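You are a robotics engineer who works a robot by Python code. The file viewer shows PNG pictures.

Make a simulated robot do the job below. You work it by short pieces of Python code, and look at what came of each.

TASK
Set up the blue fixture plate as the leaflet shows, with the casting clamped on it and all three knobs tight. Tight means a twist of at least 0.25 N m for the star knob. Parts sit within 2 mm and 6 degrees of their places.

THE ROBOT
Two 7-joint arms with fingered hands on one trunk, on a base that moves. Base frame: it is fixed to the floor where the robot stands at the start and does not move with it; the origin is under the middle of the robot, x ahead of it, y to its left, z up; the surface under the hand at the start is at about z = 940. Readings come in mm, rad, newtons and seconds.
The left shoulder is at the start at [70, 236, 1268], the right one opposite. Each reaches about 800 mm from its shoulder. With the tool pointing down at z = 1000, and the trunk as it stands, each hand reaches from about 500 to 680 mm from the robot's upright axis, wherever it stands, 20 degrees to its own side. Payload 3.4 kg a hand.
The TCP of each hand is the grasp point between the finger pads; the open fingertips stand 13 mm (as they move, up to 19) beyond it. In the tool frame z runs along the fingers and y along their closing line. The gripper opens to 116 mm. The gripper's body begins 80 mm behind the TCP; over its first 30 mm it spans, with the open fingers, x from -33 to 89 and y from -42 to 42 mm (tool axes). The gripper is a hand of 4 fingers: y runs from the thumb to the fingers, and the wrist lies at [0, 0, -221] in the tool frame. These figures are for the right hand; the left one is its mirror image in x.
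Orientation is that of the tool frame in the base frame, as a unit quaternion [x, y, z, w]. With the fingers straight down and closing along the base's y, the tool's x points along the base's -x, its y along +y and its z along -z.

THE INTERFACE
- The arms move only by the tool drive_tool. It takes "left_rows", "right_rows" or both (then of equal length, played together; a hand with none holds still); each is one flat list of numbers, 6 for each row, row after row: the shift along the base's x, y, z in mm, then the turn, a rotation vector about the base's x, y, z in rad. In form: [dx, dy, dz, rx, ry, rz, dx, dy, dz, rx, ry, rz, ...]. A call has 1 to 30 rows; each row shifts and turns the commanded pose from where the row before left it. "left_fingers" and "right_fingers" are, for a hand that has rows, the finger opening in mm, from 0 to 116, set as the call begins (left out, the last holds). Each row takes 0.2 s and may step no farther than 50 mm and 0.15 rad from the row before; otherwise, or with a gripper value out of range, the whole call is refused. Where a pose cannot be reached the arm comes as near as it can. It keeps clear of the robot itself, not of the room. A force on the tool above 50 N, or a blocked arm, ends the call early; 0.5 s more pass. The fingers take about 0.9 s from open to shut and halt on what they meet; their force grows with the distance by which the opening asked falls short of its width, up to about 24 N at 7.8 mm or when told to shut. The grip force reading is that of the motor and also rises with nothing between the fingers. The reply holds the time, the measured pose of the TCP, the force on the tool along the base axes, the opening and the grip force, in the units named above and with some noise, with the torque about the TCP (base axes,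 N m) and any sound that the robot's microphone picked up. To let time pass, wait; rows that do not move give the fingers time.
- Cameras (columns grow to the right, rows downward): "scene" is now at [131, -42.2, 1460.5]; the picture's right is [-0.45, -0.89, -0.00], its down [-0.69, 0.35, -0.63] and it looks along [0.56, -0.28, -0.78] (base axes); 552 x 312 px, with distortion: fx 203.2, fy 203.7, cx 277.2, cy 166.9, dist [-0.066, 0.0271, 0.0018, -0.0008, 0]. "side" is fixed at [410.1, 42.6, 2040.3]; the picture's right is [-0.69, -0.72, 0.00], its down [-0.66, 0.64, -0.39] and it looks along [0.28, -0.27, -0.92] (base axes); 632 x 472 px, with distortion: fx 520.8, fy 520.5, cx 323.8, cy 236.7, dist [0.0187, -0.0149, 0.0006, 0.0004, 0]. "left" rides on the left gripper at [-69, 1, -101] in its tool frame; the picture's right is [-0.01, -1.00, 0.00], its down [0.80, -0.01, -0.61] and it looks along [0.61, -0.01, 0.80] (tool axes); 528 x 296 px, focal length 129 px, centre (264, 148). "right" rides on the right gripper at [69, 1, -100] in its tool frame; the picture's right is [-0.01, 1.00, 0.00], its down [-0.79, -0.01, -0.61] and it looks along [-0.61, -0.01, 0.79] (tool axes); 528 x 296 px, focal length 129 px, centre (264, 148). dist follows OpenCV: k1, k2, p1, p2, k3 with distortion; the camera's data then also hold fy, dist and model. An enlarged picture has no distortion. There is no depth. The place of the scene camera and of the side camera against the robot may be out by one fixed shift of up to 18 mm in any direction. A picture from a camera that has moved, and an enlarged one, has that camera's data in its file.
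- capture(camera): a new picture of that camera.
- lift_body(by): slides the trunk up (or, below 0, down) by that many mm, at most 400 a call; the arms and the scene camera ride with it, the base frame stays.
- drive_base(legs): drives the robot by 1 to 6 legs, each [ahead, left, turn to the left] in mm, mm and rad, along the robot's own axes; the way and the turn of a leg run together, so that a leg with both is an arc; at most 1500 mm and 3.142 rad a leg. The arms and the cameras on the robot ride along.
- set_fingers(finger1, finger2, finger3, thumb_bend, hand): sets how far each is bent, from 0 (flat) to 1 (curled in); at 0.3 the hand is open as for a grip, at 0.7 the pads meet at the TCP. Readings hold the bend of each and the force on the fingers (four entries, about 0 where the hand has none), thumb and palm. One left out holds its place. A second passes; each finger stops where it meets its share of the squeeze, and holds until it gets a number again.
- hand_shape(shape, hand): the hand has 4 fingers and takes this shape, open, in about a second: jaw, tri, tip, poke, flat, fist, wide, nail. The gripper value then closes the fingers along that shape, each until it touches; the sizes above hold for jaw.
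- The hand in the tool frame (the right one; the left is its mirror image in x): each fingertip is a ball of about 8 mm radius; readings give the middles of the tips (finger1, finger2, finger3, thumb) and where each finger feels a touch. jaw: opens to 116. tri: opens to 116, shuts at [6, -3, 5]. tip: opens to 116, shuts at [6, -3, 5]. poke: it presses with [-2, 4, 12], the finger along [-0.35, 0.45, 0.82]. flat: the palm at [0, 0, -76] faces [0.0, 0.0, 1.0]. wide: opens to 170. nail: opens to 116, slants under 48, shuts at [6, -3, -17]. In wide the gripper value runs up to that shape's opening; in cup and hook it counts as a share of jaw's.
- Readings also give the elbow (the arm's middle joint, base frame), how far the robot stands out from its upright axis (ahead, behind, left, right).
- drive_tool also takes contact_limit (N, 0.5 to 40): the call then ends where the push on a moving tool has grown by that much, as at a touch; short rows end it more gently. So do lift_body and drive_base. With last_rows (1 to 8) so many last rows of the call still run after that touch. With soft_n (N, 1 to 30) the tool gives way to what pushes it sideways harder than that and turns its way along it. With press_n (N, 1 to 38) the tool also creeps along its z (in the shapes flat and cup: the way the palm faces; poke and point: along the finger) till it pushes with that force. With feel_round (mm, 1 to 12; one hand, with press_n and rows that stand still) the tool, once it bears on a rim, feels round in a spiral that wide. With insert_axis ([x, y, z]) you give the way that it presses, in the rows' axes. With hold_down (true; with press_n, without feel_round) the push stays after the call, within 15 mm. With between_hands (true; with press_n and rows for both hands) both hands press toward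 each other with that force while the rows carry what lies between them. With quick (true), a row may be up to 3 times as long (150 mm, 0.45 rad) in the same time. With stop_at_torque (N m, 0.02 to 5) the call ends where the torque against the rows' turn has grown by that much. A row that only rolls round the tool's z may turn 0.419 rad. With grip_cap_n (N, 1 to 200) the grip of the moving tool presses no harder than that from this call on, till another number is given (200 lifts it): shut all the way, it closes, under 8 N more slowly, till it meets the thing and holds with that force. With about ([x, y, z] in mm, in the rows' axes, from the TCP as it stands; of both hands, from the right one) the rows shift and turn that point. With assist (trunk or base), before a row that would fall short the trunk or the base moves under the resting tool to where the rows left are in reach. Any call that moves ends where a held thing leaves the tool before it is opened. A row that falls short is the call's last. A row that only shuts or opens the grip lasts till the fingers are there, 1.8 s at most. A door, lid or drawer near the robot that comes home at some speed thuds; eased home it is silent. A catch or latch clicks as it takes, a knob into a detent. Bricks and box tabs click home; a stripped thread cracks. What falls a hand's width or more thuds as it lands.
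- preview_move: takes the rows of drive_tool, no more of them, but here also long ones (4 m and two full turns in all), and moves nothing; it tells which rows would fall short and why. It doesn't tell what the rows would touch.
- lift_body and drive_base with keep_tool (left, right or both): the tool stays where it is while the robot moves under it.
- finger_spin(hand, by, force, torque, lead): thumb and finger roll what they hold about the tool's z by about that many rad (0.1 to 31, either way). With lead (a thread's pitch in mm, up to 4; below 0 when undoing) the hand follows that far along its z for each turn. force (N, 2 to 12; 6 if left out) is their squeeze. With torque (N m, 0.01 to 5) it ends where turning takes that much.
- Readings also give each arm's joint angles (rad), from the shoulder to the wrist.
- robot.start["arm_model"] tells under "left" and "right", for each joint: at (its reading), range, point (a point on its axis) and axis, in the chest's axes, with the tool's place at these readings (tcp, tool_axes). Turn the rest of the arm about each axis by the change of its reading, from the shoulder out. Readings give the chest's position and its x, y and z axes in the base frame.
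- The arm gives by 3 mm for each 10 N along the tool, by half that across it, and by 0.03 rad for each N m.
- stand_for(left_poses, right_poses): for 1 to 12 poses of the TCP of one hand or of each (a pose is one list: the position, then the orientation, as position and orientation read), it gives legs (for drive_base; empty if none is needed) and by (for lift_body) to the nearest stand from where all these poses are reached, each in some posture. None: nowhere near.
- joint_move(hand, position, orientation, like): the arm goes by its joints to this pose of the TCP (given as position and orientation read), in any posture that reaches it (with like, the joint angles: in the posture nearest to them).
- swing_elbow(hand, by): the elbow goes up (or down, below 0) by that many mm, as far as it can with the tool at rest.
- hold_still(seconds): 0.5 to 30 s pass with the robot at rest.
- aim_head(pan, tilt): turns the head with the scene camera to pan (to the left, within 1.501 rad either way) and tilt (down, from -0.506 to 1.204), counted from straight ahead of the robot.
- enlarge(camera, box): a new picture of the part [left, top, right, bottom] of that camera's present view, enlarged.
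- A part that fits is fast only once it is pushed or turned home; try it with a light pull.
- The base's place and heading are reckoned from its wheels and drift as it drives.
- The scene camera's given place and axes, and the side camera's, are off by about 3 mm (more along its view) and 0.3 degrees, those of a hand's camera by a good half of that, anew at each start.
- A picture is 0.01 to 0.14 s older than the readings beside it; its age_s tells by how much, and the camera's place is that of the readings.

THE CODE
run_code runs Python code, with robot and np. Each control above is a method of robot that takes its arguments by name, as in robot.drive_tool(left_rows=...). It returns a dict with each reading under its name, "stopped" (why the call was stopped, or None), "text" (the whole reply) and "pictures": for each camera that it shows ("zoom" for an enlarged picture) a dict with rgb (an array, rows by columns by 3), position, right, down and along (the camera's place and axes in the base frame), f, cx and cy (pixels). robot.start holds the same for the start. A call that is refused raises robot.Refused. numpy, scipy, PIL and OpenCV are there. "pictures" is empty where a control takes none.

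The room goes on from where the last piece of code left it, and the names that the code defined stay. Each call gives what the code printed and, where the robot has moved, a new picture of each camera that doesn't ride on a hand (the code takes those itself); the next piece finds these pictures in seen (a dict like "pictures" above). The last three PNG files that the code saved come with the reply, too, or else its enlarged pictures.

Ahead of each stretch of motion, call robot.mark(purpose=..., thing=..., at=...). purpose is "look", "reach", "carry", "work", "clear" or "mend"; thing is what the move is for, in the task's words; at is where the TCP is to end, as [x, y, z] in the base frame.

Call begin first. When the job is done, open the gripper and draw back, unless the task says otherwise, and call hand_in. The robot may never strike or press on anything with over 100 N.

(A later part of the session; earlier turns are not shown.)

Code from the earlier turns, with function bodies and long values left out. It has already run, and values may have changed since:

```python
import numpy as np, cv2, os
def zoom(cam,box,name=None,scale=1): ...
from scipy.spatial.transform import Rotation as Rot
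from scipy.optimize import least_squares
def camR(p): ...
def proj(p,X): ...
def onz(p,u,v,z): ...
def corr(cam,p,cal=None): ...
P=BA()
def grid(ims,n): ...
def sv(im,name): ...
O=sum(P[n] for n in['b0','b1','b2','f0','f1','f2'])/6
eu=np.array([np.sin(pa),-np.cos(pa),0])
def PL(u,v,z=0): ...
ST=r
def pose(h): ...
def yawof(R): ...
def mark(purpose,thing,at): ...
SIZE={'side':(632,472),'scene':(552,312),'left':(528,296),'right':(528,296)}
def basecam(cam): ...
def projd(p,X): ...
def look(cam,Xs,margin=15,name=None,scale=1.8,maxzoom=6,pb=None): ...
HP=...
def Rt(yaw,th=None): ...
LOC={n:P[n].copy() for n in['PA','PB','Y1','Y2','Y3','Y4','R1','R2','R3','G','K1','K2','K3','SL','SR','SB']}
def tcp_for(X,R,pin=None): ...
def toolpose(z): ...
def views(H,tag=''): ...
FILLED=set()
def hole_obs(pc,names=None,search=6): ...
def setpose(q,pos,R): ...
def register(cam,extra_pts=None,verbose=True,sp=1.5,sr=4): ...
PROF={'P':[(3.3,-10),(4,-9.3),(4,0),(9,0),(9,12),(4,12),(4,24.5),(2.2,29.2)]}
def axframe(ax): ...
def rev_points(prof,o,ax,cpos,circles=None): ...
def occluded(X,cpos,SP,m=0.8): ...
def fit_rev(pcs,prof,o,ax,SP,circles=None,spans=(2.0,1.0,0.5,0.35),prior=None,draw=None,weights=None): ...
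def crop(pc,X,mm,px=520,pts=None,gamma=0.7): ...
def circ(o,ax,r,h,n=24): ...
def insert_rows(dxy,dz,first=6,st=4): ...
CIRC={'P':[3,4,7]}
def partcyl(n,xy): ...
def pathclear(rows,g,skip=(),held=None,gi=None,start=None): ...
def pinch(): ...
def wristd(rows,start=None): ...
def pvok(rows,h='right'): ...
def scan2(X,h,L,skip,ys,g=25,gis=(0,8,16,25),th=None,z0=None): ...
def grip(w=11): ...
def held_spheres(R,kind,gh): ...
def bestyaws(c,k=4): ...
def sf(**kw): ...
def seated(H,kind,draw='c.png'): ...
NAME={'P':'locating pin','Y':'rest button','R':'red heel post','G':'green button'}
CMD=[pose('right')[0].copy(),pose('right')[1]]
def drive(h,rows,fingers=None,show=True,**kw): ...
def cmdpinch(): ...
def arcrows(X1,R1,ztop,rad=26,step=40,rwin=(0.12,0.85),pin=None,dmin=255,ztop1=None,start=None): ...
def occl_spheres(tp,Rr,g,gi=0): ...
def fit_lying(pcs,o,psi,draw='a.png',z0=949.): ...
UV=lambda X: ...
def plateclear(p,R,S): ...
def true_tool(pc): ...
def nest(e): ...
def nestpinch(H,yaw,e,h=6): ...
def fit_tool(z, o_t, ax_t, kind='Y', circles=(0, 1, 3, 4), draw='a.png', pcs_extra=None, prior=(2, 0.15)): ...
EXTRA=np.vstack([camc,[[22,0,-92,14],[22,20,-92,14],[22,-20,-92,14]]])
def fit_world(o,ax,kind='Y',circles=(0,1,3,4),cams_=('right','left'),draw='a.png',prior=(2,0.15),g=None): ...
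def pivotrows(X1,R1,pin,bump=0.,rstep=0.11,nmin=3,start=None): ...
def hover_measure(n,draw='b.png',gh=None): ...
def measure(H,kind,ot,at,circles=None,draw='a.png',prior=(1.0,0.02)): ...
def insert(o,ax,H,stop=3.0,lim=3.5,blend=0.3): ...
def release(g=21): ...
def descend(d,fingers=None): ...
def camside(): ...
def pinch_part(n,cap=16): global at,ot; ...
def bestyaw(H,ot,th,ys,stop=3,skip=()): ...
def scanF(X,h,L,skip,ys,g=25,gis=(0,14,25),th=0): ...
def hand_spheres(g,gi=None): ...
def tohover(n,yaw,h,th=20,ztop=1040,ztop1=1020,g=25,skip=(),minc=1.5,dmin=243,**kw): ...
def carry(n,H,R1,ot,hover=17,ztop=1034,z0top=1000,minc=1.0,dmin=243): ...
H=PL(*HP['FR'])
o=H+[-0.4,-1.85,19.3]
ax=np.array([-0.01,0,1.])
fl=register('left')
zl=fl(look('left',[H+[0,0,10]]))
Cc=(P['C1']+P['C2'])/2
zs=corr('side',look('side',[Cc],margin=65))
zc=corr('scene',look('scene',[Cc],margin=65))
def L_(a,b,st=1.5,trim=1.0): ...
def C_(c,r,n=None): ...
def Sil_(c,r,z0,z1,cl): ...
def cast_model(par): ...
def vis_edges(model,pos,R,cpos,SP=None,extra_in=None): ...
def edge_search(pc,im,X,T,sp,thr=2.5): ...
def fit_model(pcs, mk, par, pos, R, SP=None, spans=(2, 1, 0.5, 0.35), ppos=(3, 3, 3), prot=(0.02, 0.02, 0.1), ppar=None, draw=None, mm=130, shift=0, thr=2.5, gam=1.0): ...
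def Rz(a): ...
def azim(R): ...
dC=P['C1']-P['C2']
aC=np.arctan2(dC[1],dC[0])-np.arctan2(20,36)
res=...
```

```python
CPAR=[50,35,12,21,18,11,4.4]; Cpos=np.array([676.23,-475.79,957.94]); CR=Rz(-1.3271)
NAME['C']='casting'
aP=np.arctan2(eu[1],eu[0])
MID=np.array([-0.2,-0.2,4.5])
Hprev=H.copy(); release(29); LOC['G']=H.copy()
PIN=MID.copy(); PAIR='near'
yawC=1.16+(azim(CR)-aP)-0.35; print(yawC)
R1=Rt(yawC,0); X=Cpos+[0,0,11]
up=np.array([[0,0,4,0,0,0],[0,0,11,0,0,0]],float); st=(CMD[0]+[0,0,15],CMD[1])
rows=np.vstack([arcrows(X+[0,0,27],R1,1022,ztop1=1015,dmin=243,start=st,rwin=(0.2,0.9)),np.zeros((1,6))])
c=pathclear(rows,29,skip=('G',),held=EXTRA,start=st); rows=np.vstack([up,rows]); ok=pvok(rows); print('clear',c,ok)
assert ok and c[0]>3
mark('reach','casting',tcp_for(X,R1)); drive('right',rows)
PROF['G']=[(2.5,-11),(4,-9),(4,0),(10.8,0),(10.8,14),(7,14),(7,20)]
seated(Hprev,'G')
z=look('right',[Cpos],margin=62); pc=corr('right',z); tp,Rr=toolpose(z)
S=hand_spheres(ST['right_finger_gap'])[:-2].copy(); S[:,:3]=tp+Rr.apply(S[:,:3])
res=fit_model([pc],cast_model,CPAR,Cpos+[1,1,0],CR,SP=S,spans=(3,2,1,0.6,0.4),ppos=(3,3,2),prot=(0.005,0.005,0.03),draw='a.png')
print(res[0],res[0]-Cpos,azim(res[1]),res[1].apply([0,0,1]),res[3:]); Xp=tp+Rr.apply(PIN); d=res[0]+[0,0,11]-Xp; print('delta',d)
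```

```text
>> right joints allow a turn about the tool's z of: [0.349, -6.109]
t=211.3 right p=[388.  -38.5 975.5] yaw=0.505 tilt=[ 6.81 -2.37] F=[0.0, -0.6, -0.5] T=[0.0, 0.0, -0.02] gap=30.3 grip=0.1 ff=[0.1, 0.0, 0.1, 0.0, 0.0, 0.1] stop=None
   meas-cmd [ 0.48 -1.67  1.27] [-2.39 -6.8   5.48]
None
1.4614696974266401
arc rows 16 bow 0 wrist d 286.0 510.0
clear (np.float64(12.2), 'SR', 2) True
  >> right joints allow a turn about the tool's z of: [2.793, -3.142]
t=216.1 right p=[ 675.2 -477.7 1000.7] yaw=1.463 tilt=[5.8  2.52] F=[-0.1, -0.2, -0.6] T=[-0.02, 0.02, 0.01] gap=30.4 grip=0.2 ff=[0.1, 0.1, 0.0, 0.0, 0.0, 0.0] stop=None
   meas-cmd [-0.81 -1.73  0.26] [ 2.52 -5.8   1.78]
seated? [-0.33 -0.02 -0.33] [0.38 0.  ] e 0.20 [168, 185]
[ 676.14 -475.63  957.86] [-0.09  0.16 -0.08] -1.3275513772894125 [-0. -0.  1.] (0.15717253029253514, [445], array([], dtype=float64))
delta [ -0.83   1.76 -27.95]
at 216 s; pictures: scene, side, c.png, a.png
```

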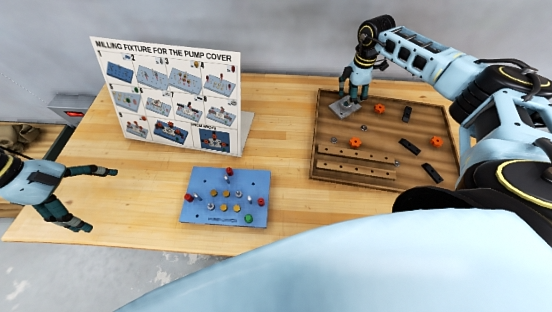

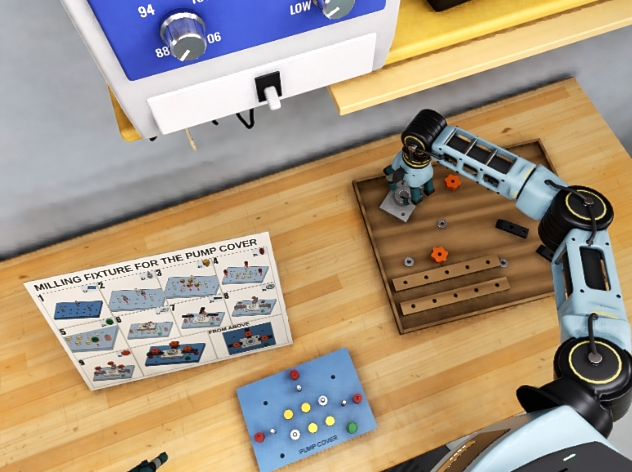

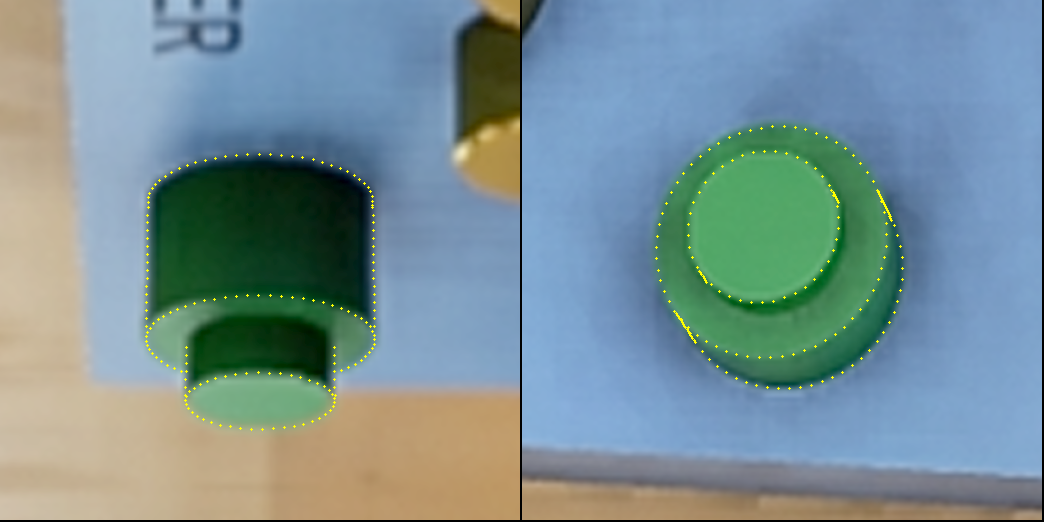

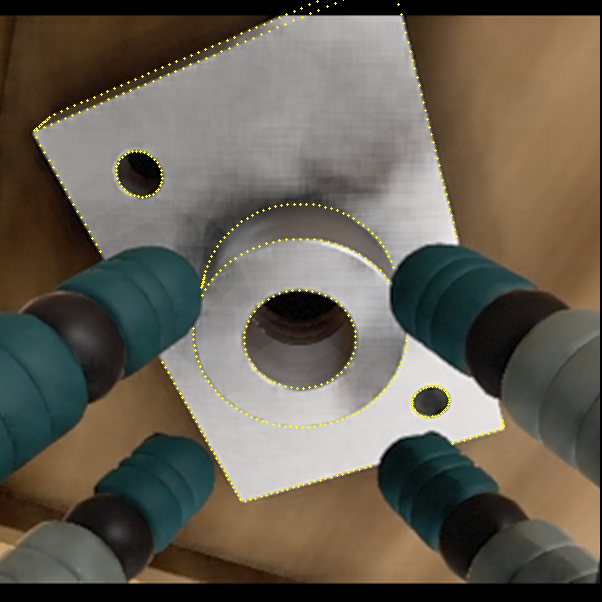

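```python
CUR='C'; Cpos,CR=res[0],res[1]
descend(d+[0,0,0.3],fingers=44)
drive('right',np.zeros((1,6)),fingers=0,grip_cap_n=24,show=False); drive('right',np.zeros((2,6))); print(ST.get('right_touch'),ST['right_fingertips'])
def tip_spheres(tp=None,Rr=None):
    # hand spheres from the read fingertip places
    T=np.array(ST['right_fingertips']); S=[]
    for a in T:
        sy=np.sign(a[1]) if abs(a[1])>1 else 1; gg=max(0,2*(abs(a[1])-8)); k=np.array([a[0],sy*(42+0.15*gg),-41.]); b=np.array([a[0],sy*30,-80.])
        for t in np.linspace(0,1,12): S.append(np.r_[a+(k-a)*t,8.0+2.5*t])
        S.append(np.r_[k,12]); S+= [np.r_[k+(b-k)*t,11.5] for t in np.linspace(0,1,7)[1:]]
    S=np.array(S)
    if tp is not None: S[:,:3]=tp+Rr.apply(S[:,:3])
    return S
z=look('right',[Cpos],margin=62); pc=corr('right',z); tp,Rr=toolpose(z)
res=fit_model([pc],cast_model,CPAR,Cpos,CR,SP=tip_spheres(tp,Rr),spans=(3,2,1,0.6,0.4),ppos=(3,3,2),prot=(0.01,0.01,0.03),draw='a.png')
print(res[0],res[0]-Cpos,azim(res[1]),res[1].apply([0,0,1]),res[3:]); ot=Rr.inv().apply(res[0]-tp); Rin=Rr.inv()*res[1]; print('in tool',ot)
```

```text
>> right joints allow a turn about the tool's z of: [2.793, -3.142]
t=217.6 right p=[ 677.3 -475.1  974.4] yaw=1.463 tilt=[4.47 4.01] F=[0.3, 0.0, -1.3] T=[0.0, 0.0, 0.03] gap=44.0 grip=0.1 ff=[0.1, 0.1, 0.0, 0.1, 0.0, 0.0] stop=None
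   meas-cmd [ 2.12 -0.9   1.61] [ 4.   -4.47  1.78]
  >> right joints allow a turn about the tool's z of: [2.793, -3.142]
   meas-cmd [1.22 0.3  0.01] [ 4.   -4.47 -1.04]
  >> right joints allow a turn about the tool's z of: [2.793, -3.142]
t=219.9 right p=[ 675.7 -478.   973.7] yaw=1.460 tilt=[4.47 4.  ] F=[0.3, -1.5, -0.6] T=[0.02, -0.02, -0.04] gap=21.6 grip=17.2 ff=[17.3, 14.5, 17.3, 0.0, 15.2, 0.1] stop=None
   meas-cmd [ 0.52 -3.8   0.91] [ 4.   -4.47 -1.04]
[[16.1, 14.4, 4.2], [-14.8, 14.0, 4.3], [-16.1, -12.9, 4.6], [16.2, -13.2, 4.4]] [[18.9, 18.2, 3.9], [-18.6, 17.3, 5.1], [-18.9, -17.6, 3.8], [19.2, -16.4, 3.9]]
[ 675.92 -476.04  957.29] [-0.22 -0.41 -0.57] -1.2741034601633432 [-0.01 -0.01  1.  ] (0.15604368866353768, [363], array([], dtype=float64))
in tool [ 0.28  0.53 15.64]
at 220 s; pictures: scene, side, a.png
```

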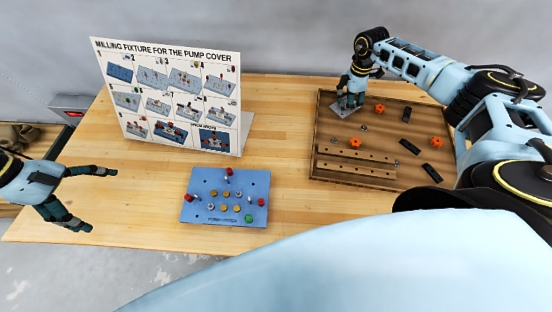

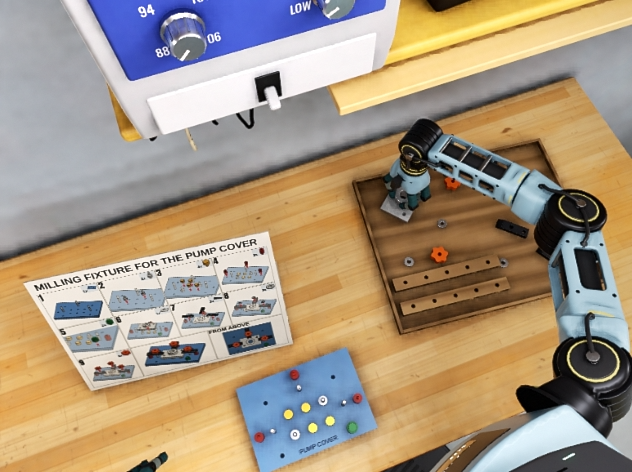

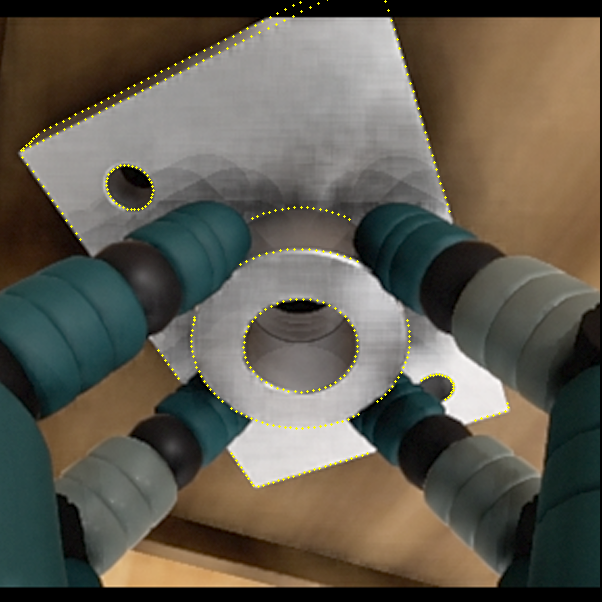

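```python
def box_spheres(a,b,zb,r=2,st=6):
    xs=np.linspace(-a+r,a-r,int(2*a/st)+1); ys=np.linspace(-b+r,b-r,max(2,int(2*b/st)+1))
    return np.array([[x,y,zb+r,r] for x in xs for y in ys])
def held_tool(Sl,ot,Rin):
    S=Sl.copy(); S[:,:3]=ot+Rin.apply(S[:,:3]); return S
R1=Rz(aP-azim(res[1]))*CMD[1]; T=PL(0,0,24)
lift=np.array([[0,0,1.5,0,0,0],[0,0,5,0,0,0],[0,0,11,0,0,0]],float); p,R=CMD
rows=arcrows(T+[0,0,23],R1,1005,ztop1=1050,start=(p+[0,0,17.5],R),dmin=243,pin=ot,rwin=(0.1,0.75),step=36,rad=22)
rows=np.vstack([lift,rows,np.zeros((1,6))])
HS=np.vstack([held_tool(box_spheres(50,35,-12),ot,Rin),EXTRA])
c=pathclear(rows[3:],22,held=HS,start=(p+[0,0,17.5],R)); ok=pvok(rows); print(c,ok,yawof(R1))
# clearance to the studs alone
_L=dict(LOC); LOC={k:v for k,v in _L.items() if k[0]=='S'}; print(pathclear(rows[3:],22,held=HS,start=(p+[0,0,17.5],R))); LOC=_L
print(np.cumsum(rows[:,:3],0).round()+ (p+R.apply(ot)).round())
```

```text
arc rows 19 bow 0 wrist d 353.0 507.0
(np.float64(5.5), 'PA:t', 18) True 0.7570034601633435
(np.float64(18.0), 'SB', 19)
[[ 675. -474.  959.]
 [ 675. -474.  963.]
 [ 675. -474.  975.]
 [ 675. -474.  988.]
 [ 669. -458. 1006.]
 [ 656. -427. 1009.]
 [ 643. -395. 1012.]
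 [ 630. -363. 1015.]
 [ 617. -332. 1018.]
 [ 604. -300. 1021.]
 [ 591. -268. 1024.]
 [ 578. -237. 1027.]
 [ 565. -205. 1029.]
 [ 552. -173. 1032.]
 [ 539. -142. 1035.]
 [ 526. -110. 1038.]
 [ 513.  -78. 1041.]
 [ 500.  -47. 1044.]
 [ 488.  -15. 1047.]
 [ 475.   15. 1041.]
 [ 474.   17. 1018.]
 [ 474.   17. 1007.]
 [ 474.   17. 1007.]]
at 220 s; pictures: scene, side
```

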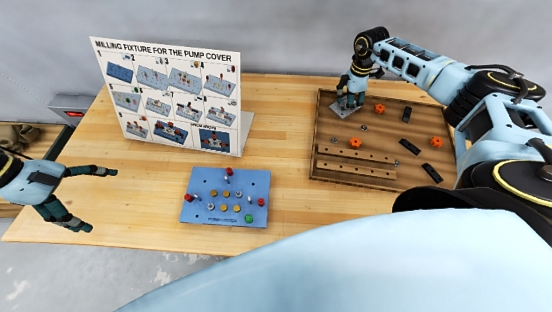

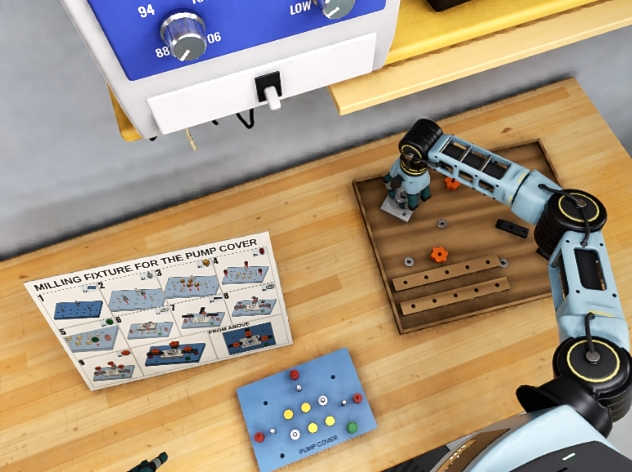

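```python
rows=np.vstack([rows[:-3],[[rows[-3,0],rows[-3,1],-18,0,0,0],[0,0,-10,0,0,0],[0,0,-3.5,0,0,0],[0,0,0,0,0,0]]])
print((np.cumsum(rows[:,:3],0)+(p+R.apply(ot)))[-5:])
assert pvok(rows)
mark('carry','casting',tcp_for(T,R1,ot)); r=drive('right',rows); print(ST.get('right_touch'),ST['right_fingertips'])
zoom('right',[0,0,528,296],'a.png',2); look('left',[T+[0,0,10]],margin=70,name='b.png',scale=2)
```

```text
[[ 475.1    14.13 1040.94]
 [ 474.03   16.76 1022.94]
 [ 474.03   16.76 1012.94]
 [ 474.03   16.76 1009.44]
 [ 474.03   16.76 1009.44]]
  >> right joints allow a turn about the tool's z of: [0.698, -5.411]
t=226.2 right p=[ 476.    17.2 1025.3] yaw=0.761 tilt=[7.43 2.97] F=[-0.1, -0.1, -3.8] T=[0.02, 0.02, 0.0] gap=21.2 grip=24.0 ff=[27.3, 28.3, 29.1, 0.0, 30.2, 0.0] stop=None
   meas-cmd [1.41 0.22 0.22] [ 2.96 -7.44  3.64]
[[16.1, 14.0, 4.0], [-15.5, 12.8, 3.2], [-16.1, -12.9, 3.8], [16.2, -12.8, 2.4]] [[18.4, 16.6, 3.8], [-18.8, 15.7, 4.4], [-19.2, -16.2, 3.5], [18.8, -16.2, 3.1]]
at 226 s; pictures: scene, side, a.png, b.png
```

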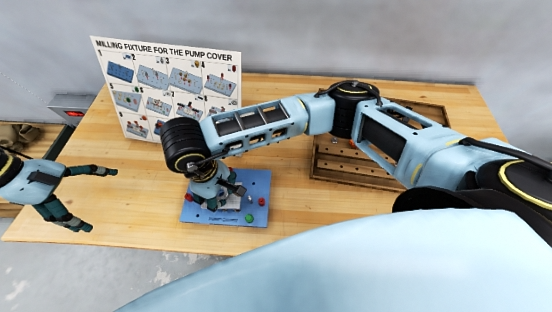

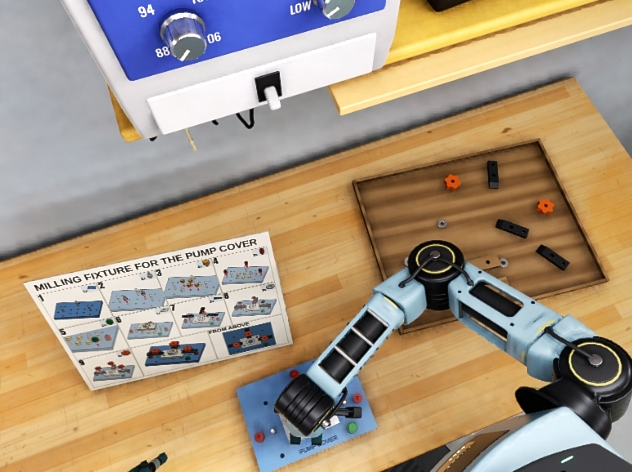

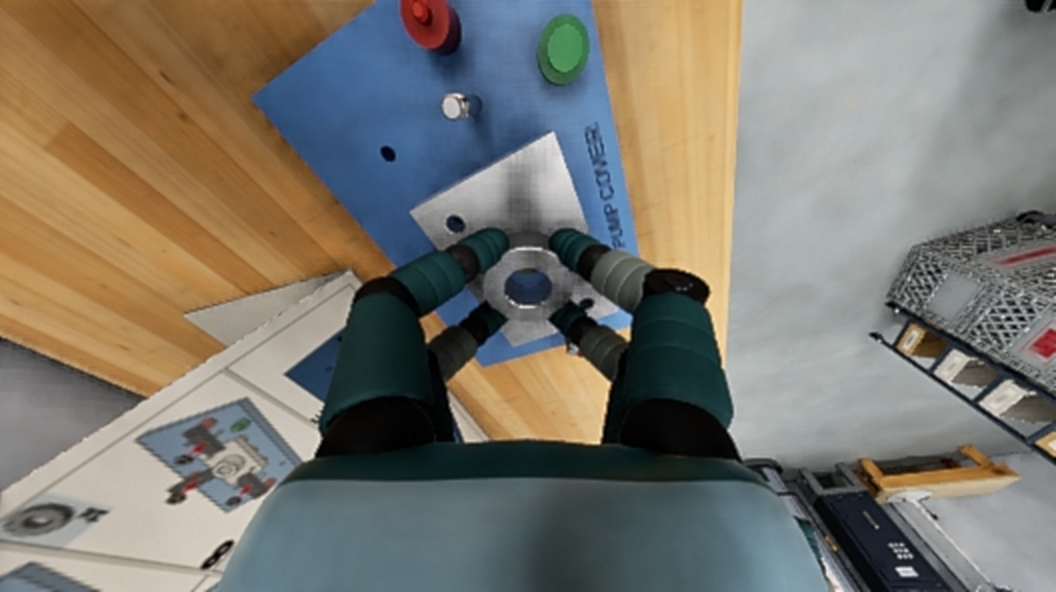

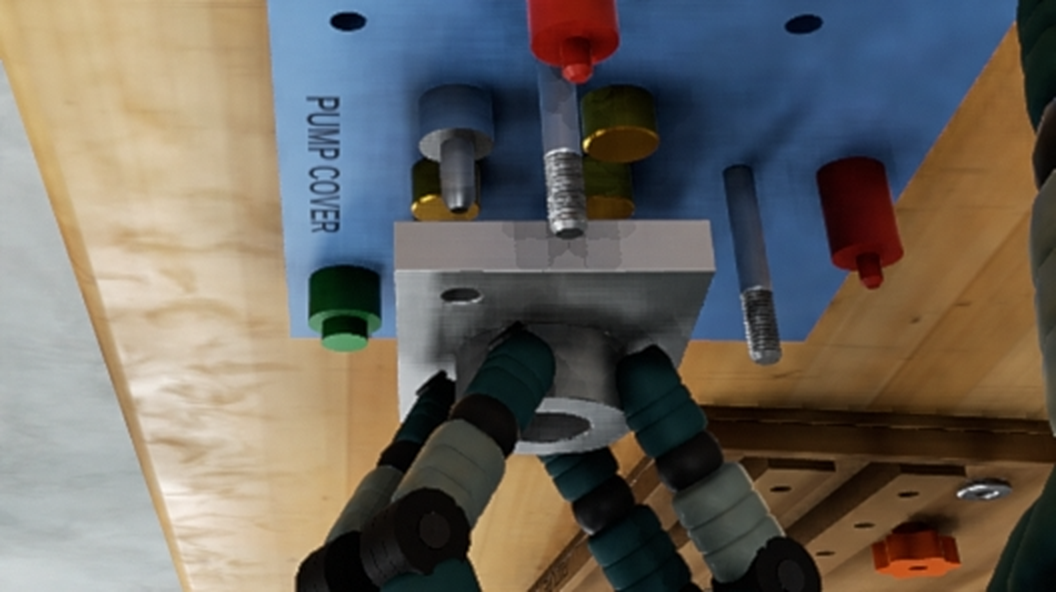

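```python
def rev_model(prof,circles=None):
    def edges(cl):
        E=[C_([0,0,h],r) for i,(r,h) in enumerate(prof) if circles is None or i in circles]
        for (r1,h1),(r2,h2) in zip(prof[:-1],prof[1:]):
            if abs(r1-r2)<1e-6 and h2-h1>2: E.append(Sil_([0,0],r1,h1,h2,cl))
        return np.vstack(E)
    def inside(Q):
        rr=np.hypot(Q[:,0],Q[:,1]); o=np.zeros(len(Q),bool)
        for (r1,h1),(r2,h2) in zip(prof[:-1],prof[1:]):
            if h2>h1: o|=(Q[:,2]>h1+.02)&(Q[:,2]<h2-.02)&(rr<r1+(r2-r1)*(Q[:,2]-h1)/(h2-h1)-0.08)
        return o
    return edges,inside
I3=Rot.identity(); NONE=lambda Q:np.zeros(len(Q),bool)
OBJ={}
for n in('BL','BR','FL'): OBJ[n]=((lambda cl:C_([0,0,0],4.17,40),NONE),PL(*HP[n]),I3)
for n,h_ in dict(PA='f0',PB='b2',Y1='f2',Y2='b1',Y4='b0',Y3='f1',R1='HL',R2='HB',R3='HR',G='FR').items():
    OBJ[n]=(rev_model(PROF[n[0]][2:],[c-2 for c in CIRC[n[0]]]),PL(*HP[h_]),I3)
STUD={'SL':PL(-72,0),'SR':PL(72,0),'SB':PL(0,57)}
for n,X in STUD.items(): OBJ[n]=(rev_model([(3.95,0),(3.95,30),(4.01,30.1),(4.0,49.5),(2.9,51)],[]),X,I3)
def hidden(X,cpos,skip=(),objs=None,m=0.8):
    d=cpos-X; d/=np.linalg.norm(d,axis=1)[:,None]; h=np.zeros(len(X),bool)
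    a=np.cross(d,[0,0,1.]); a/=np.linalg.norm(a,axis=1)[:,None]+1e-9; b=np.cross(d,a); ss=np.arange(1.0,220,1.0)
    for n,(mod,pos,R) in (objs or OBJ).items():
        if n in skip or mod[1] is NONE: continue
        for off in(a*m,-a*m,b*m,-b*m):
            Q=((X+off)[:,None]+d[:,None]*ss[None,:,None]).reshape(-1,3)-pos; near=np.where(np.linalg.norm(Q,axis=1)<66)[0]
            if len(near):
                ins=mod[1](R.inv().apply(Q[near])); h[near[ins]//len(ss)]=True
    return h
def handSP():
    z=basecam('right'); tp,Rr=toolpose(z); S=np.vstack([tip_spheres(),[[0,0,-100,36],[0,0,-135,42],[0,0,-175,40],[0,0,-221,48],[-20,0,-95,28],[20,0,-95,28]]]); S[:,:3]=tp+Rr.apply(S[:,:3]); return S
def register2(cam,SP,names=None,sp=1.5,sr=5,draw=None,verbose=True,arm=True):
    pb=basecam(cam); pcb=corr(cam,pb); W,Hh=SIZE[cam]; items=[]; cp=pcb['position']
    for n in names or OBJ:
        if n not in OBJ: continue
        mod,pos,R=OBJ[n]; vis,cl=vis_edges(mod,pos,R,cp,None); E=mod[0](cl)[vis]
        if not len(E): continue
        X=pos+R.apply(E[:,:3]); T=R.apply(E[:,3:]); uv=projd(pcb,X)
        ok=(uv[:,0]>2)&(uv[:,0]<W-2)&(uv[:,1]>2)&(uv[:,1]<(Hh-2 if cam!='right' else 216))&((X-cp)@pcb['along']>15)
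        if n in STUD: ok&=E[:,2]<29
        X,T=X[ok],T[ok]
        if len(X)<15: continue
        ok=~occluded(X,cp,SP)&~hidden(X,cp,(n,)); X,T=X[ok],T[ok]
        if len(X)<15: continue
        pc=corr(cam,look(cam,X[::3],margin=4,pb=pb)); items.append((n,pc,cv2.GaussianBlur(np.asarray(pc['rgb']).astype(np.float32),(0,0),0.7),X,T))
    p0=pcb['position']; R0=Rot.from_matrix(camR(pcb)); x=np.zeros(6)
    if not items: print(cam,'no landmarks'); return lambda z:setpose(z,p0,R0)
    for span in(2.5,1.5,0.8,0.4,0.3):
        data=[]
        for n,pc,im,X,T in items:
            q=setpose(pc,p0+x[:3],Rot.from_rotvec(x[3:]*1e-3)*R0); sc=pc['f']/((X.mean(0)-p0)@pc['along'])
            ok,e,nn,w=edge_search(q,im,X,T,max(span*sc,1.6)); data.append((pc,X[ok],e[ok],nn[ok],w[ok]*min(1,np.sqrt(40/max(1,ok.sum())))*(1.5 if n in HP else 1)))
        def f(x):
            R=Rot.from_rotvec(x[3:]*1e-3)*R0
            return np.concatenate([((proj(setpose(pc,p0+x[:3],R),X)-e)*nn).sum(1)*w/1.0 for pc,X,e,nn,w in data if len(X)]+[x[:3]/sp,x[3:]/sr])
        s=least_squares(f,x,loss='cauchy',f_scale=1.0 if span<1 else 4); x=s.x
    pos=p0+x[:3]; R=Rot.from_rotvec(x[3:]*1e-3)*R0
    if verbose: print(cam,'reg2',[(i[0],len(d[1])) for i,d in zip(items,data)],x,'med px %.2f'%np.median(abs(s.fun)))
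    if draw: sv(grid([crop(setpose(pc,pos,R),X.mean(0),max(20,np.ptp(X,axis=0).max()*1.4),px=260,pts=X) for n,pc,im,X,T in items],5),draw)
    return lambda z:setpose(z,pos,R)
z=look('right',[T+[0,0,25]],margin=62); tp,Rr=toolpose(z)
OBJ['C']=(cast_model(CPAR),tp+Rr.apply(ot),Rr*Rin)
SP=handSP(); LM=[n for n in OBJ if n!='C']
fr=register2('right',SP,LM,draw='b.png'); fl=register2('left',SP,LM,draw='c.png')
zl=look('left',[T+[0,0,25]],margin=45)
for pcs in([fr(z)],[fl(zl)],[fr(z),fl(zl)]):
    res=fit_model(pcs,cast_model,CPAR,OBJ['C'][1],OBJ['C'][2],SP=SP,spans=(3,2,1,0.6,0.4),ppos=(3,3,2),prot=(0.02,0.02,0.03),draw='a.png')
    print('off',res[0]-T,'az',azim(res[1])-aP,'axis',res[1].apply([0,0,1])*1000,res[3:5])
```

```text
right reg2 [('BR', 40), ('R3', 90), ('G', 133), ('SR', 52)] [-0.16 -1.07  1.07 10.72  0.78 -3.14] med px 0.40
left reg2 [('BL', 40), ('FL', 40), ('PA', 121), ('Y2', 47), ('Y4', 117), ('Y3', 58), ('R1', 140), ('R2', 138), ('G', 143), ('SL', 33), ('SB', 58)] [-1.3   0.27 -0.16 -0.88 -1.16  0.78] med px 0.19
off [ 2.3  -0.49 26.78] az 0.04005496857707991 axis [-11.07  -8.82 999.9 ] (0.15730363148907434, [362])
off [ 1.34 -1.16 26.1 ] az 0.04056627163636417 axis [-10.95   6.26 999.92] (0.23311789968037444, [382])
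off [ 2.07 -0.38 26.48] az 0.04390659054707058 axis [ -3.46  -0.42 999.99] (0.4065321269468584, [356, 367])
at 226 s; pictures: b.png, c.png, a.png
```

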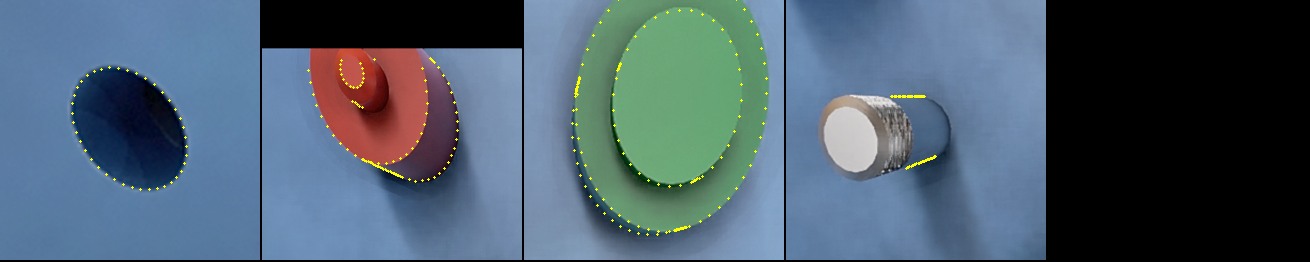

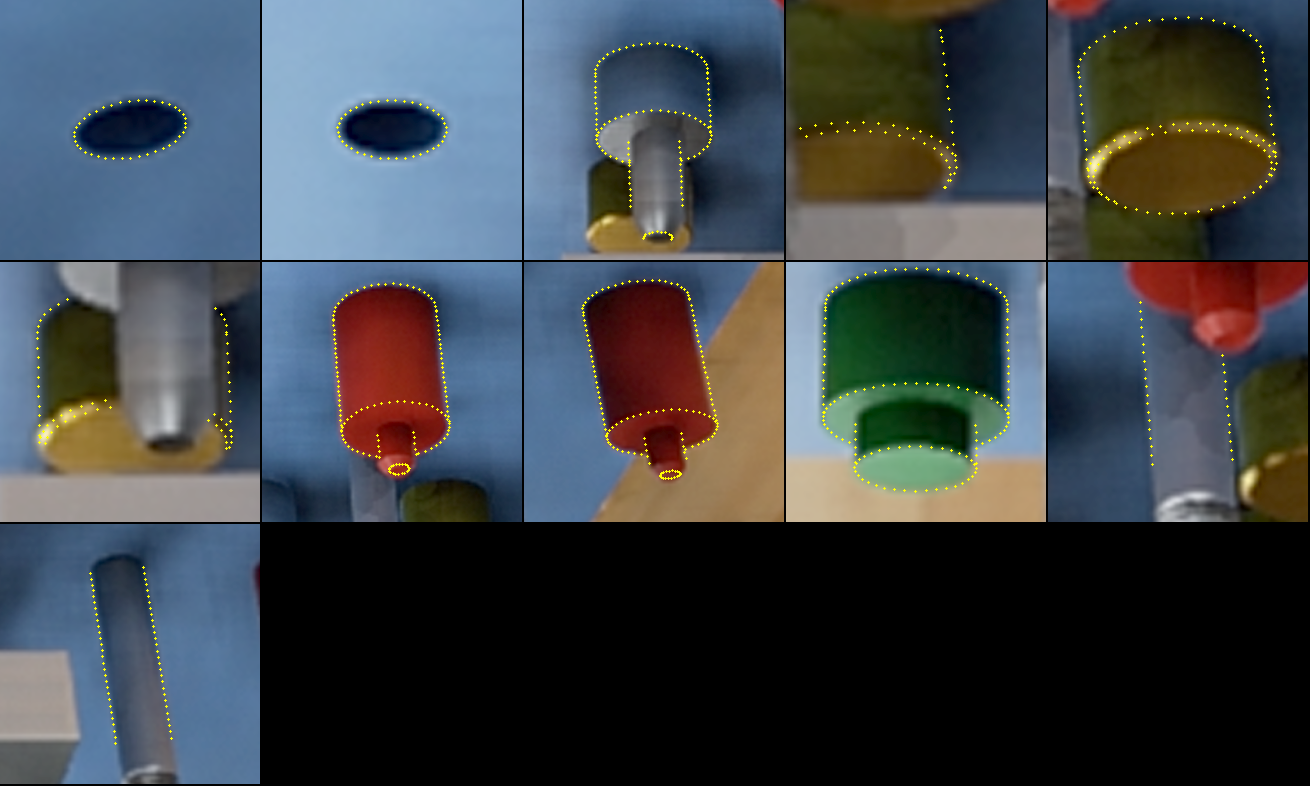

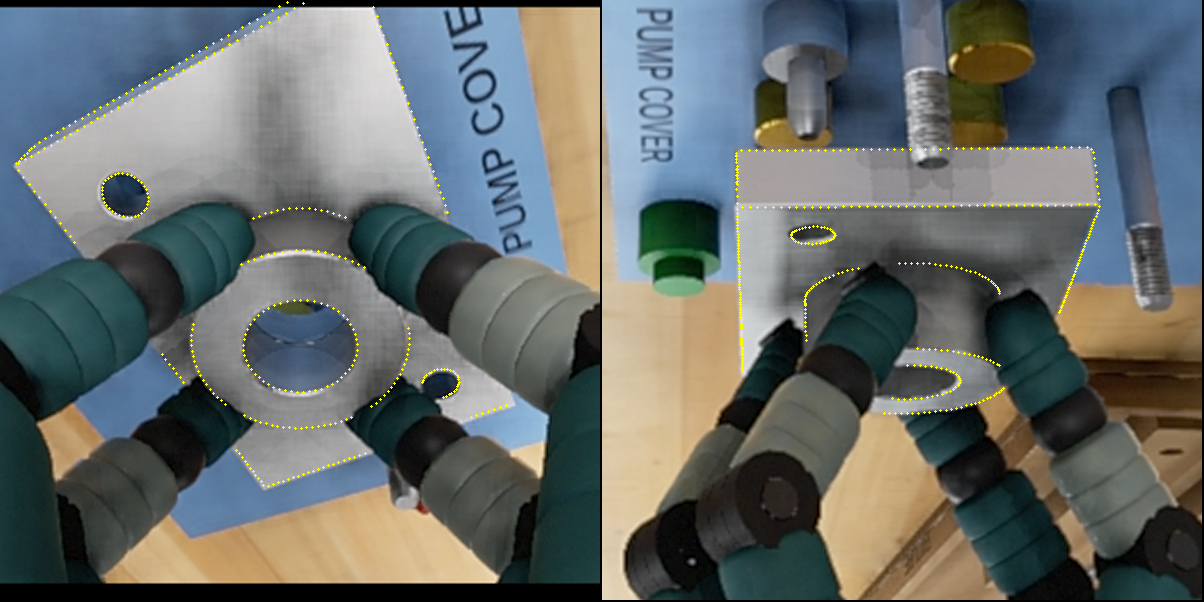

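```python
RP=Rz(aP)
def plate_seg(a,b): return ((lambda cl:L_([*a,0],[*b,0],2.0,1.5),NONE),O.copy(),RP)
for n,(a,b) in dict(eF1=((-120,-66),(-40,-66)),eF2=((-40,-66),(40,-66)),eF3=((40,-66),(120,-66)),eR1=((120,-66),(120,19)),eR2=((120,19),(120,104)),eB3=((120,104),(40,104)),eB2=((40,104),(-40,104)),eB1=((-40,104),(-120,104)),eL2=((-120,104),(-120,19)),eL1=((-120,19),(-120,-66))).items(): OBJ[n]=plate_seg(a,b)
for n,X in STUD.items(): OBJ['t'+n]=((lambda cl:C_([0,0,51],2.85,30),NONE),X,I3)
_h=hidden
def hidden(X,cpos,skip=(),objs=None,m=0.8): return _h(X,cpos,tuple(skip)+tuple(s[1:] for s in skip if s[0]=='t'),objs,m)
LM=[n for n in OBJ if n!='C']
fr=register2('right',SP,LM,draw='b.png'); fl=register2('left',SP,LM,draw='c.png')
for pcs in([fr(z)],[fl(zl)],[fr(z),fl(zl)]):
    res=fit_model(pcs,cast_model,CPAR,OBJ['C'][1],OBJ['C'][2],SP=SP,spans=(3,2,1,0.6,0.4),ppos=(3,3,2),prot=(0.02,0.02,0.03))
    print('off',res[0]-T,'az',azim(res[1])-aP,'axis',res[1].apply([0,0,1])*1000,res[3:5])
```

```text
right reg2 [('BR', 40), ('R3', 74), ('G', 123), ('SR', 50), ('eF2', 13), ('eF3', 17), ('eR2', 40), ('eB3', 40), ('tSL', 15), ('tSR', 26)] [-0.61  0.85  0.49 -1.73 -1.23 -0.61] med px 0.34
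left reg2 [('BL', 40), ('FL', 40), ('PA', 120), ('Y2', 47), ('Y4', 116), ('Y3', 55), ('R1', 138), ('R2', 135), ('G', 142), ('SL', 33), ('SB', 58), ('eF1', 30), ('eF2', 2), ('eF3', 0), ('eB3', 28), ('eB2', 29), ('eB1', 26), ('eL2', 42), ('eL1', 42), ('tSL', 28), ('tSB', 23)] [-1.63 -0.39 -0.55 -0.94 -1.74  0.96] med px 0.20
off [ 1.95  0.14 25.7 ] az 0.04272343527650513 axis [-13.4    4.11 999.9 ] (0.17096930110183703, [364])
off [ 1.18 -1.8  25.69] az 0.040674569336468513 axis [-11.48   6.2  999.91] (0.22995855144036048, [379])
off [ 1.77  0.05 26.17] az 0.04491517492859787 axis [-14.16   0.55 999.9 ] (0.25676823426803774, [366, 380])
at 226 s; pictures: b.png, c.png
```

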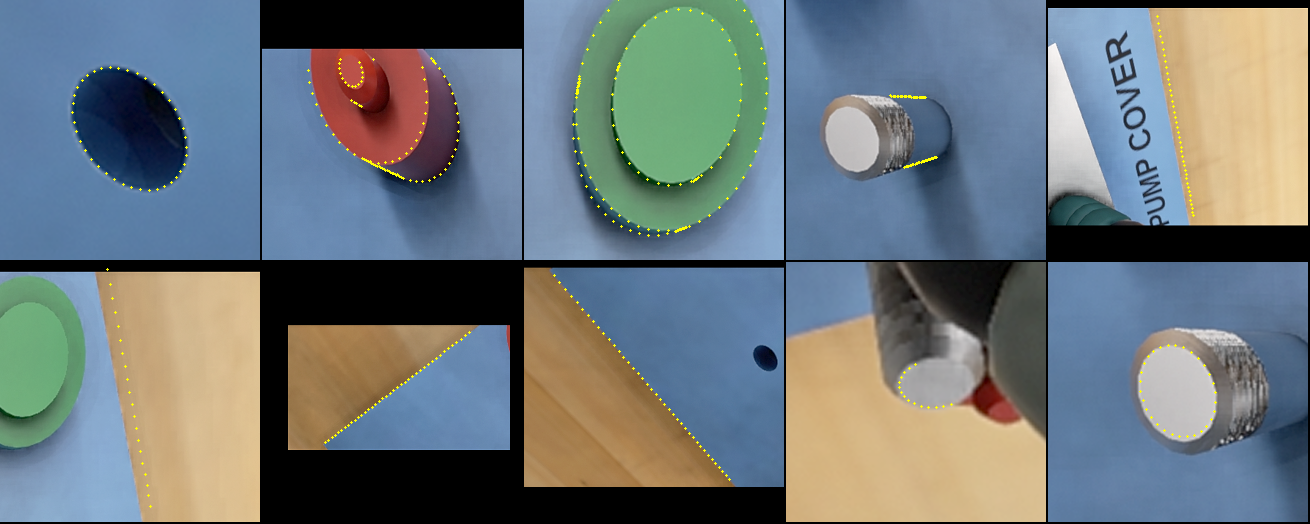

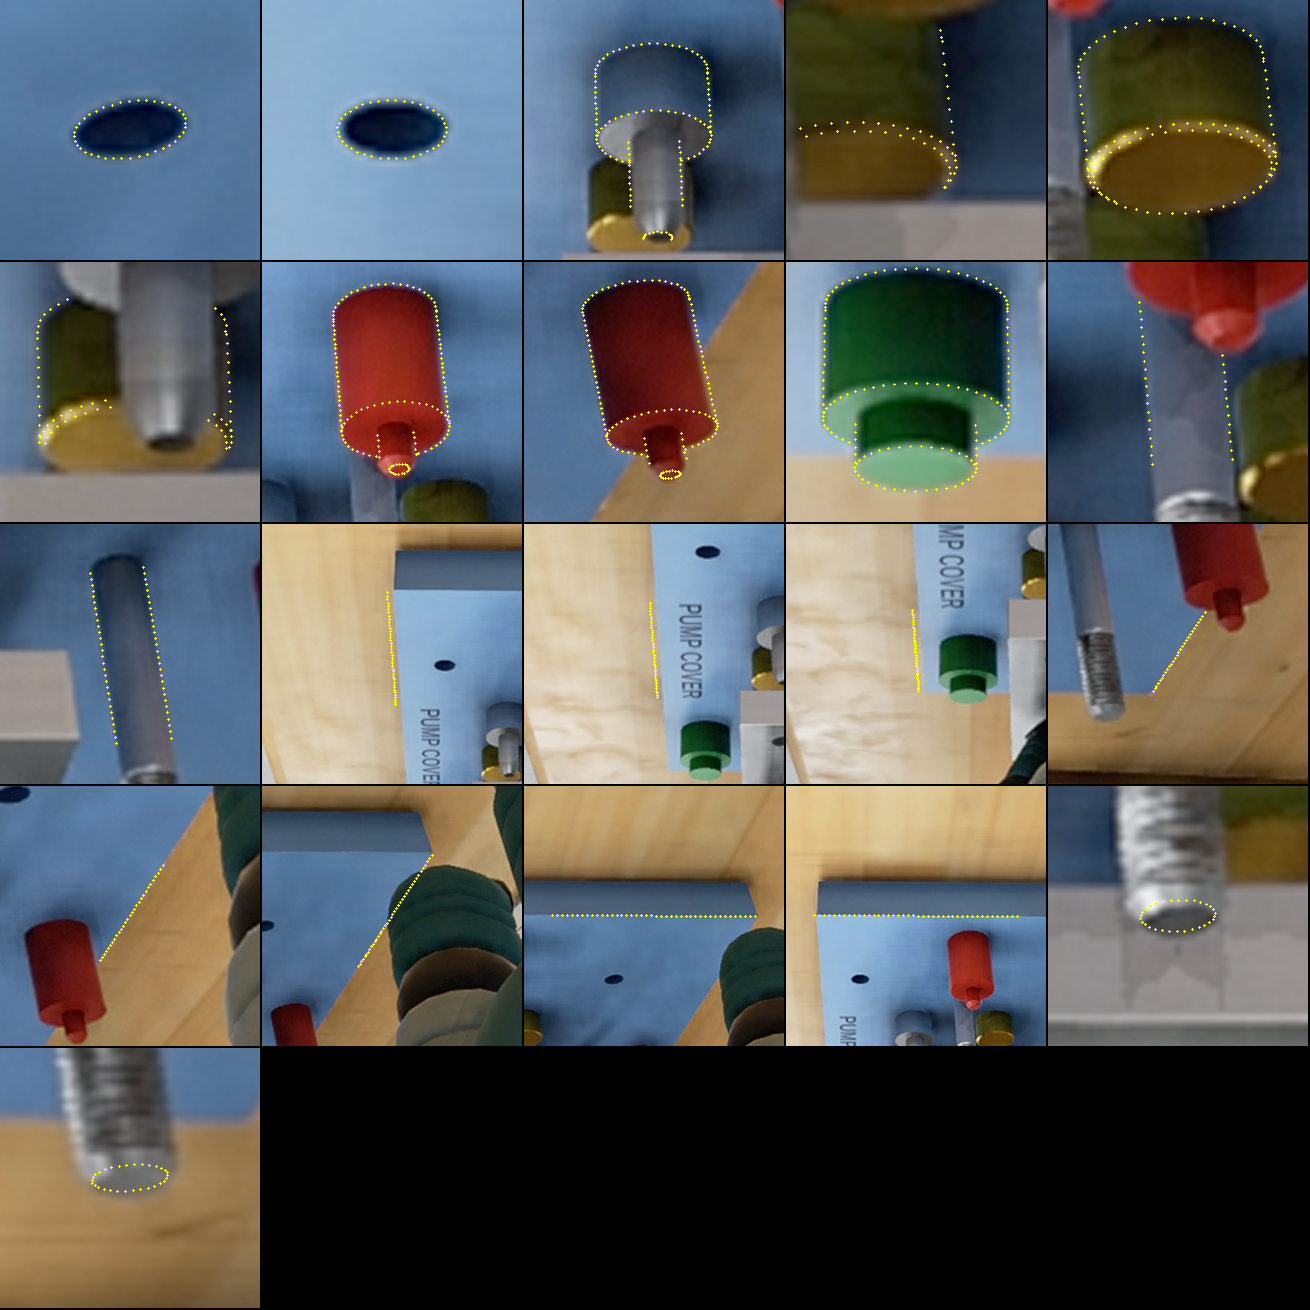

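```python
LM0=[n for n in LM if n[0]!='e']
def edge_offsets(cam,f,names):
    out={}
    for n in names:
        mod,pos,R=OBJ[n]; E=mod[0](None); X=pos+R.apply(E[:,:3]); T_=R.apply(E[:,3:]); pb=f(basecam(cam)); cp=pb['position']
        uv=projd(pb,X); W,Hh=SIZE[cam]; ok=(uv[:,0]>2)&(uv[:,0]<W-2)&(uv[:,1]>2)&(uv[:,1]<(Hh-2 if cam!='right' else 216))&~occluded(X,cp,SP)&~hidden(X,cp,(n,))
        if ok.sum()<10: continue
        X,T_=X[ok],T_[ok]; pc=f(look(cam,X,margin=6)); im=cv2.GaussianBlur(np.asarray(pc['rgb']).astype(np.float32),(0,0),0.7); sc=pc['f']/((X.mean(0)-cp)@pc['along'])
        ok,e,nn,w=edge_search(pc,im,X,T_,4*sc); Y=np.array([UV(onz(pc,u,v,O[2]))[:2] for u,v in e[ok]])
        if len(Y)>5: out[n]=np.round(np.median(Y[:,0 if n[1] in'LR' else 1]),2)
    return out
EN=[n for n in OBJ if n[0]=='e']
for cam in('left','right','scene','side'):
    f=register2(cam,SP,LM0); print(edge_offsets(cam,f,EN))
```

```text
left reg2 [('BL', 40), ('FL', 40), ('PA', 121), ('Y2', 47), ('Y4', 118), ('Y3', 57), ('R1', 139), ('R2', 135), ('G', 144), ('SL', 33), ('SB', 58), ('tSL', 28), ('tSB', 23)] [-1.47 -0.03 -1.08 -2.4  -0.86  1.03] med px 0.20
{'eF1': np.float64(-63.9), 'eF2': np.float64(-63.86), 'eF3': np.float64(-63.8), 'eR1': np.float64(119.92), 'eR2': np.float64(119.78), 'eB3': np.float64(104.16), 'eB2': np.float64(104.0), 'eB1': np.float64(103.77), 'eL2': np.float64(-120.31), 'eL1': np.float64(-120.44)}
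right reg2 [('BR', 40), ('R3', 62), ('G', 146), ('SR', 49), ('tSL', 15), ('tSR', 30)] [-1.24  0.75 -0.03 -0.96 -5.8  -1.76] med px 0.39
{'eF2': np.float64(-63.49), 'eF3': np.float64(-63.55), 'eR2': np.float64(119.94), 'eB3': np.float64(104.09), 'eB2': np.float64(104.14), 'eL2': np.float64(-119.23)}
scene reg2 [('BR', 40), ('FL', 40), ('PB', 7), ('Y1', 49), ('Y3', 42), ('R1', 119), ('R2', 18), ('R3', 140), ('G', 157), ('SR', 53), ('tSR', 28)] [-1.63 -0.11  0.25 -0.96 -2.35  0.83] med px 0.21
{'eF1': np.float64(-64.16), 'eF2': np.float64(-64.09), 'eF3': np.float64(-63.96), 'eR1': np.float64(120.33), 'eR2': np.float64(120.72), 'eB3': np.float64(104.14), 'eB2': np.float64(104.31), 'eL1': np.float64(-119.88)}
side reg2 [('BL', 40), ('BR', 25), ('FL', 40), ('R1', 146), ('R2', 16), ('R3', 144), ('G', 148), ('SL', 43), ('SR', 35), ('tSL', 30), ('tSR', 26)] [ 0.11  1.35 -0.14 -1.31  0.07  0.44] med px 0.25
{'eF1': np.float64(-64.09), 'eF2': np.float64(-63.96), 'eF3': np.float64(-63.88), 'eR1': np.float64(119.97), 'eR2': np.float64(119.57), 'eB3': np.float64(104.11), 'eB2': np.float64(104.02), 'eB1': np.float64(104.0), 'eL2': np.float64(-120.0), 'eL1': np.float64(-119.93)}
at 226 s; pictures: 1277_zoom.png, 1280_zoom.png, 1283_zoom.png
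```

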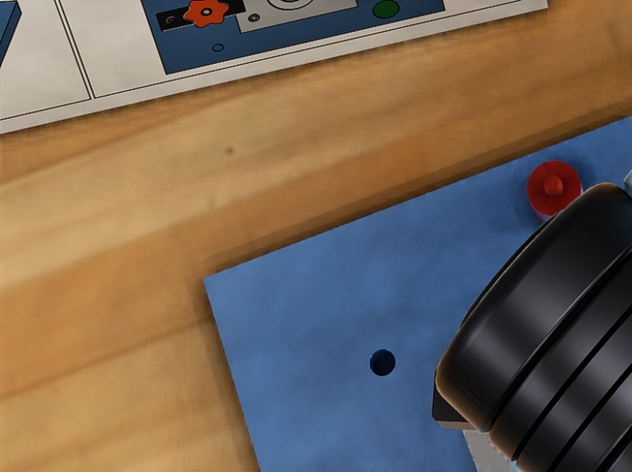

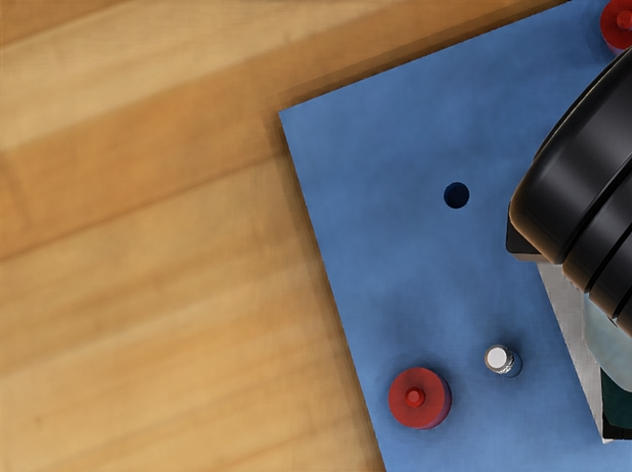

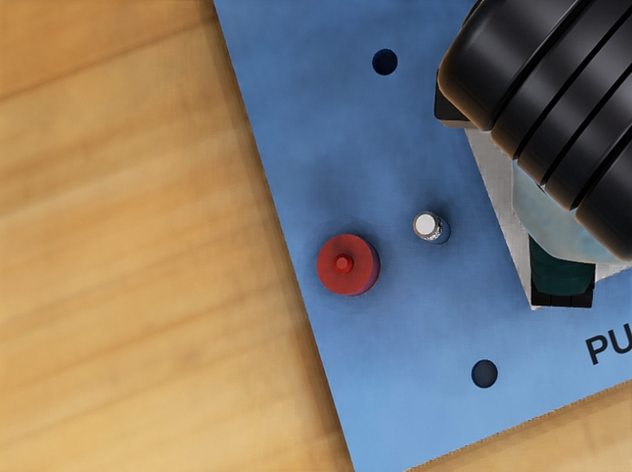

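```python
for n,(a,b) in dict(eF1=((-120,-64),(-40,-64)),eF2=((-40,-64),(40,-64)),eF3=((40,-64),(120,-64)),eR1=((120,-64),(120,19)),eL1=((-120,19),(-120,-64))).items(): OBJ[n]=plate_seg(a,b)
del OBJ['eB1']; LM=[n for n in OBJ if n!='C']
fr=register2('right',SP,LM); fl=register2('left',SP,LM); fc=register2('scene',SP,LM); zc=look('scene',[T+[0,0,25]],margin=60)
for pcs in([fr(z)],[fl(zl)],[fc(zc)],[fr(z),fl(zl),fc(zc)]):
    res=fit_model(pcs,cast_model,CPAR,OBJ['C'][1],OBJ['C'][2],SP=SP,spans=(3,2,1,0.6,0.4),ppos=(3,3,2),prot=(0.02,0.02,0.03),draw='a.png')
    print('off',res[0]-T,'az',azim(res[1])-aP,'axis',res[1].apply([0,0,1])*1000,res[3:5])
```

```text
right reg2 [('BR', 40), ('R3', 83), ('G', 108), ('SR', 49), ('eF2', 40), ('eF3', 19), ('eR2', 40), ('eB3', 40), ('tSL', 14), ('tSR', 24)] [-0.46  0.76  0.74 -1.13  0.13 -0.05] med px 0.28
left reg2 [('BL', 40), ('FL', 40), ('PA', 121), ('Y2', 47), ('Y4', 115), ('Y3', 55), ('R1', 138), ('R2', 134), ('G', 142), ('SL', 33), ('SB', 58), ('eF1', 40), ('eF2', 40), ('eF3', 40), ('eB3', 28), ('eB2', 29), ('eL2', 42), ('eL1', 41), ('tSL', 27), ('tSB', 23)] [-1.4  -0.21 -0.22 -0.36 -1.27  0.64] med px 0.20
scene reg2 [('BR', 40), ('FL', 40), ('PB', 7), ('Y1', 48), ('Y3', 42), ('R1', 118), ('R2', 18), ('R3', 140), ('G', 157), ('SR', 53), ('eF1', 40), ('eF2', 40), ('eF3', 40), ('eR1', 41), ('eR2', 42), ('eB3', 40), ('eB2', 19), ('eL1', 34), ('tSR', 29)] [-1.92 -1.39 -0.72  1.36 -3.4   1.55] med px 0.23
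off [ 1.91  0.15 25.92] az 0.043231511484605134 axis [-11.76   3.41 999.93] (0.15058042033329266, [363])
off [ 1.2  -1.56 25.83] az 0.040280067157636656 axis [-10.75   5.55 999.93] (0.23147247206056892, [378])
off [ 2.24  0.27 25.03] az 0.04457073559771141 axis [-19.64   1.04 999.81] (0.14494018611809847, [271])
off [ 1.77  0.09 26.26] az 0.04451366055229 axis [-14.21   0.82 999.9 ] (0.23546154529995364, [365, 377, 264])
at 226 s; pictures: a.png
```

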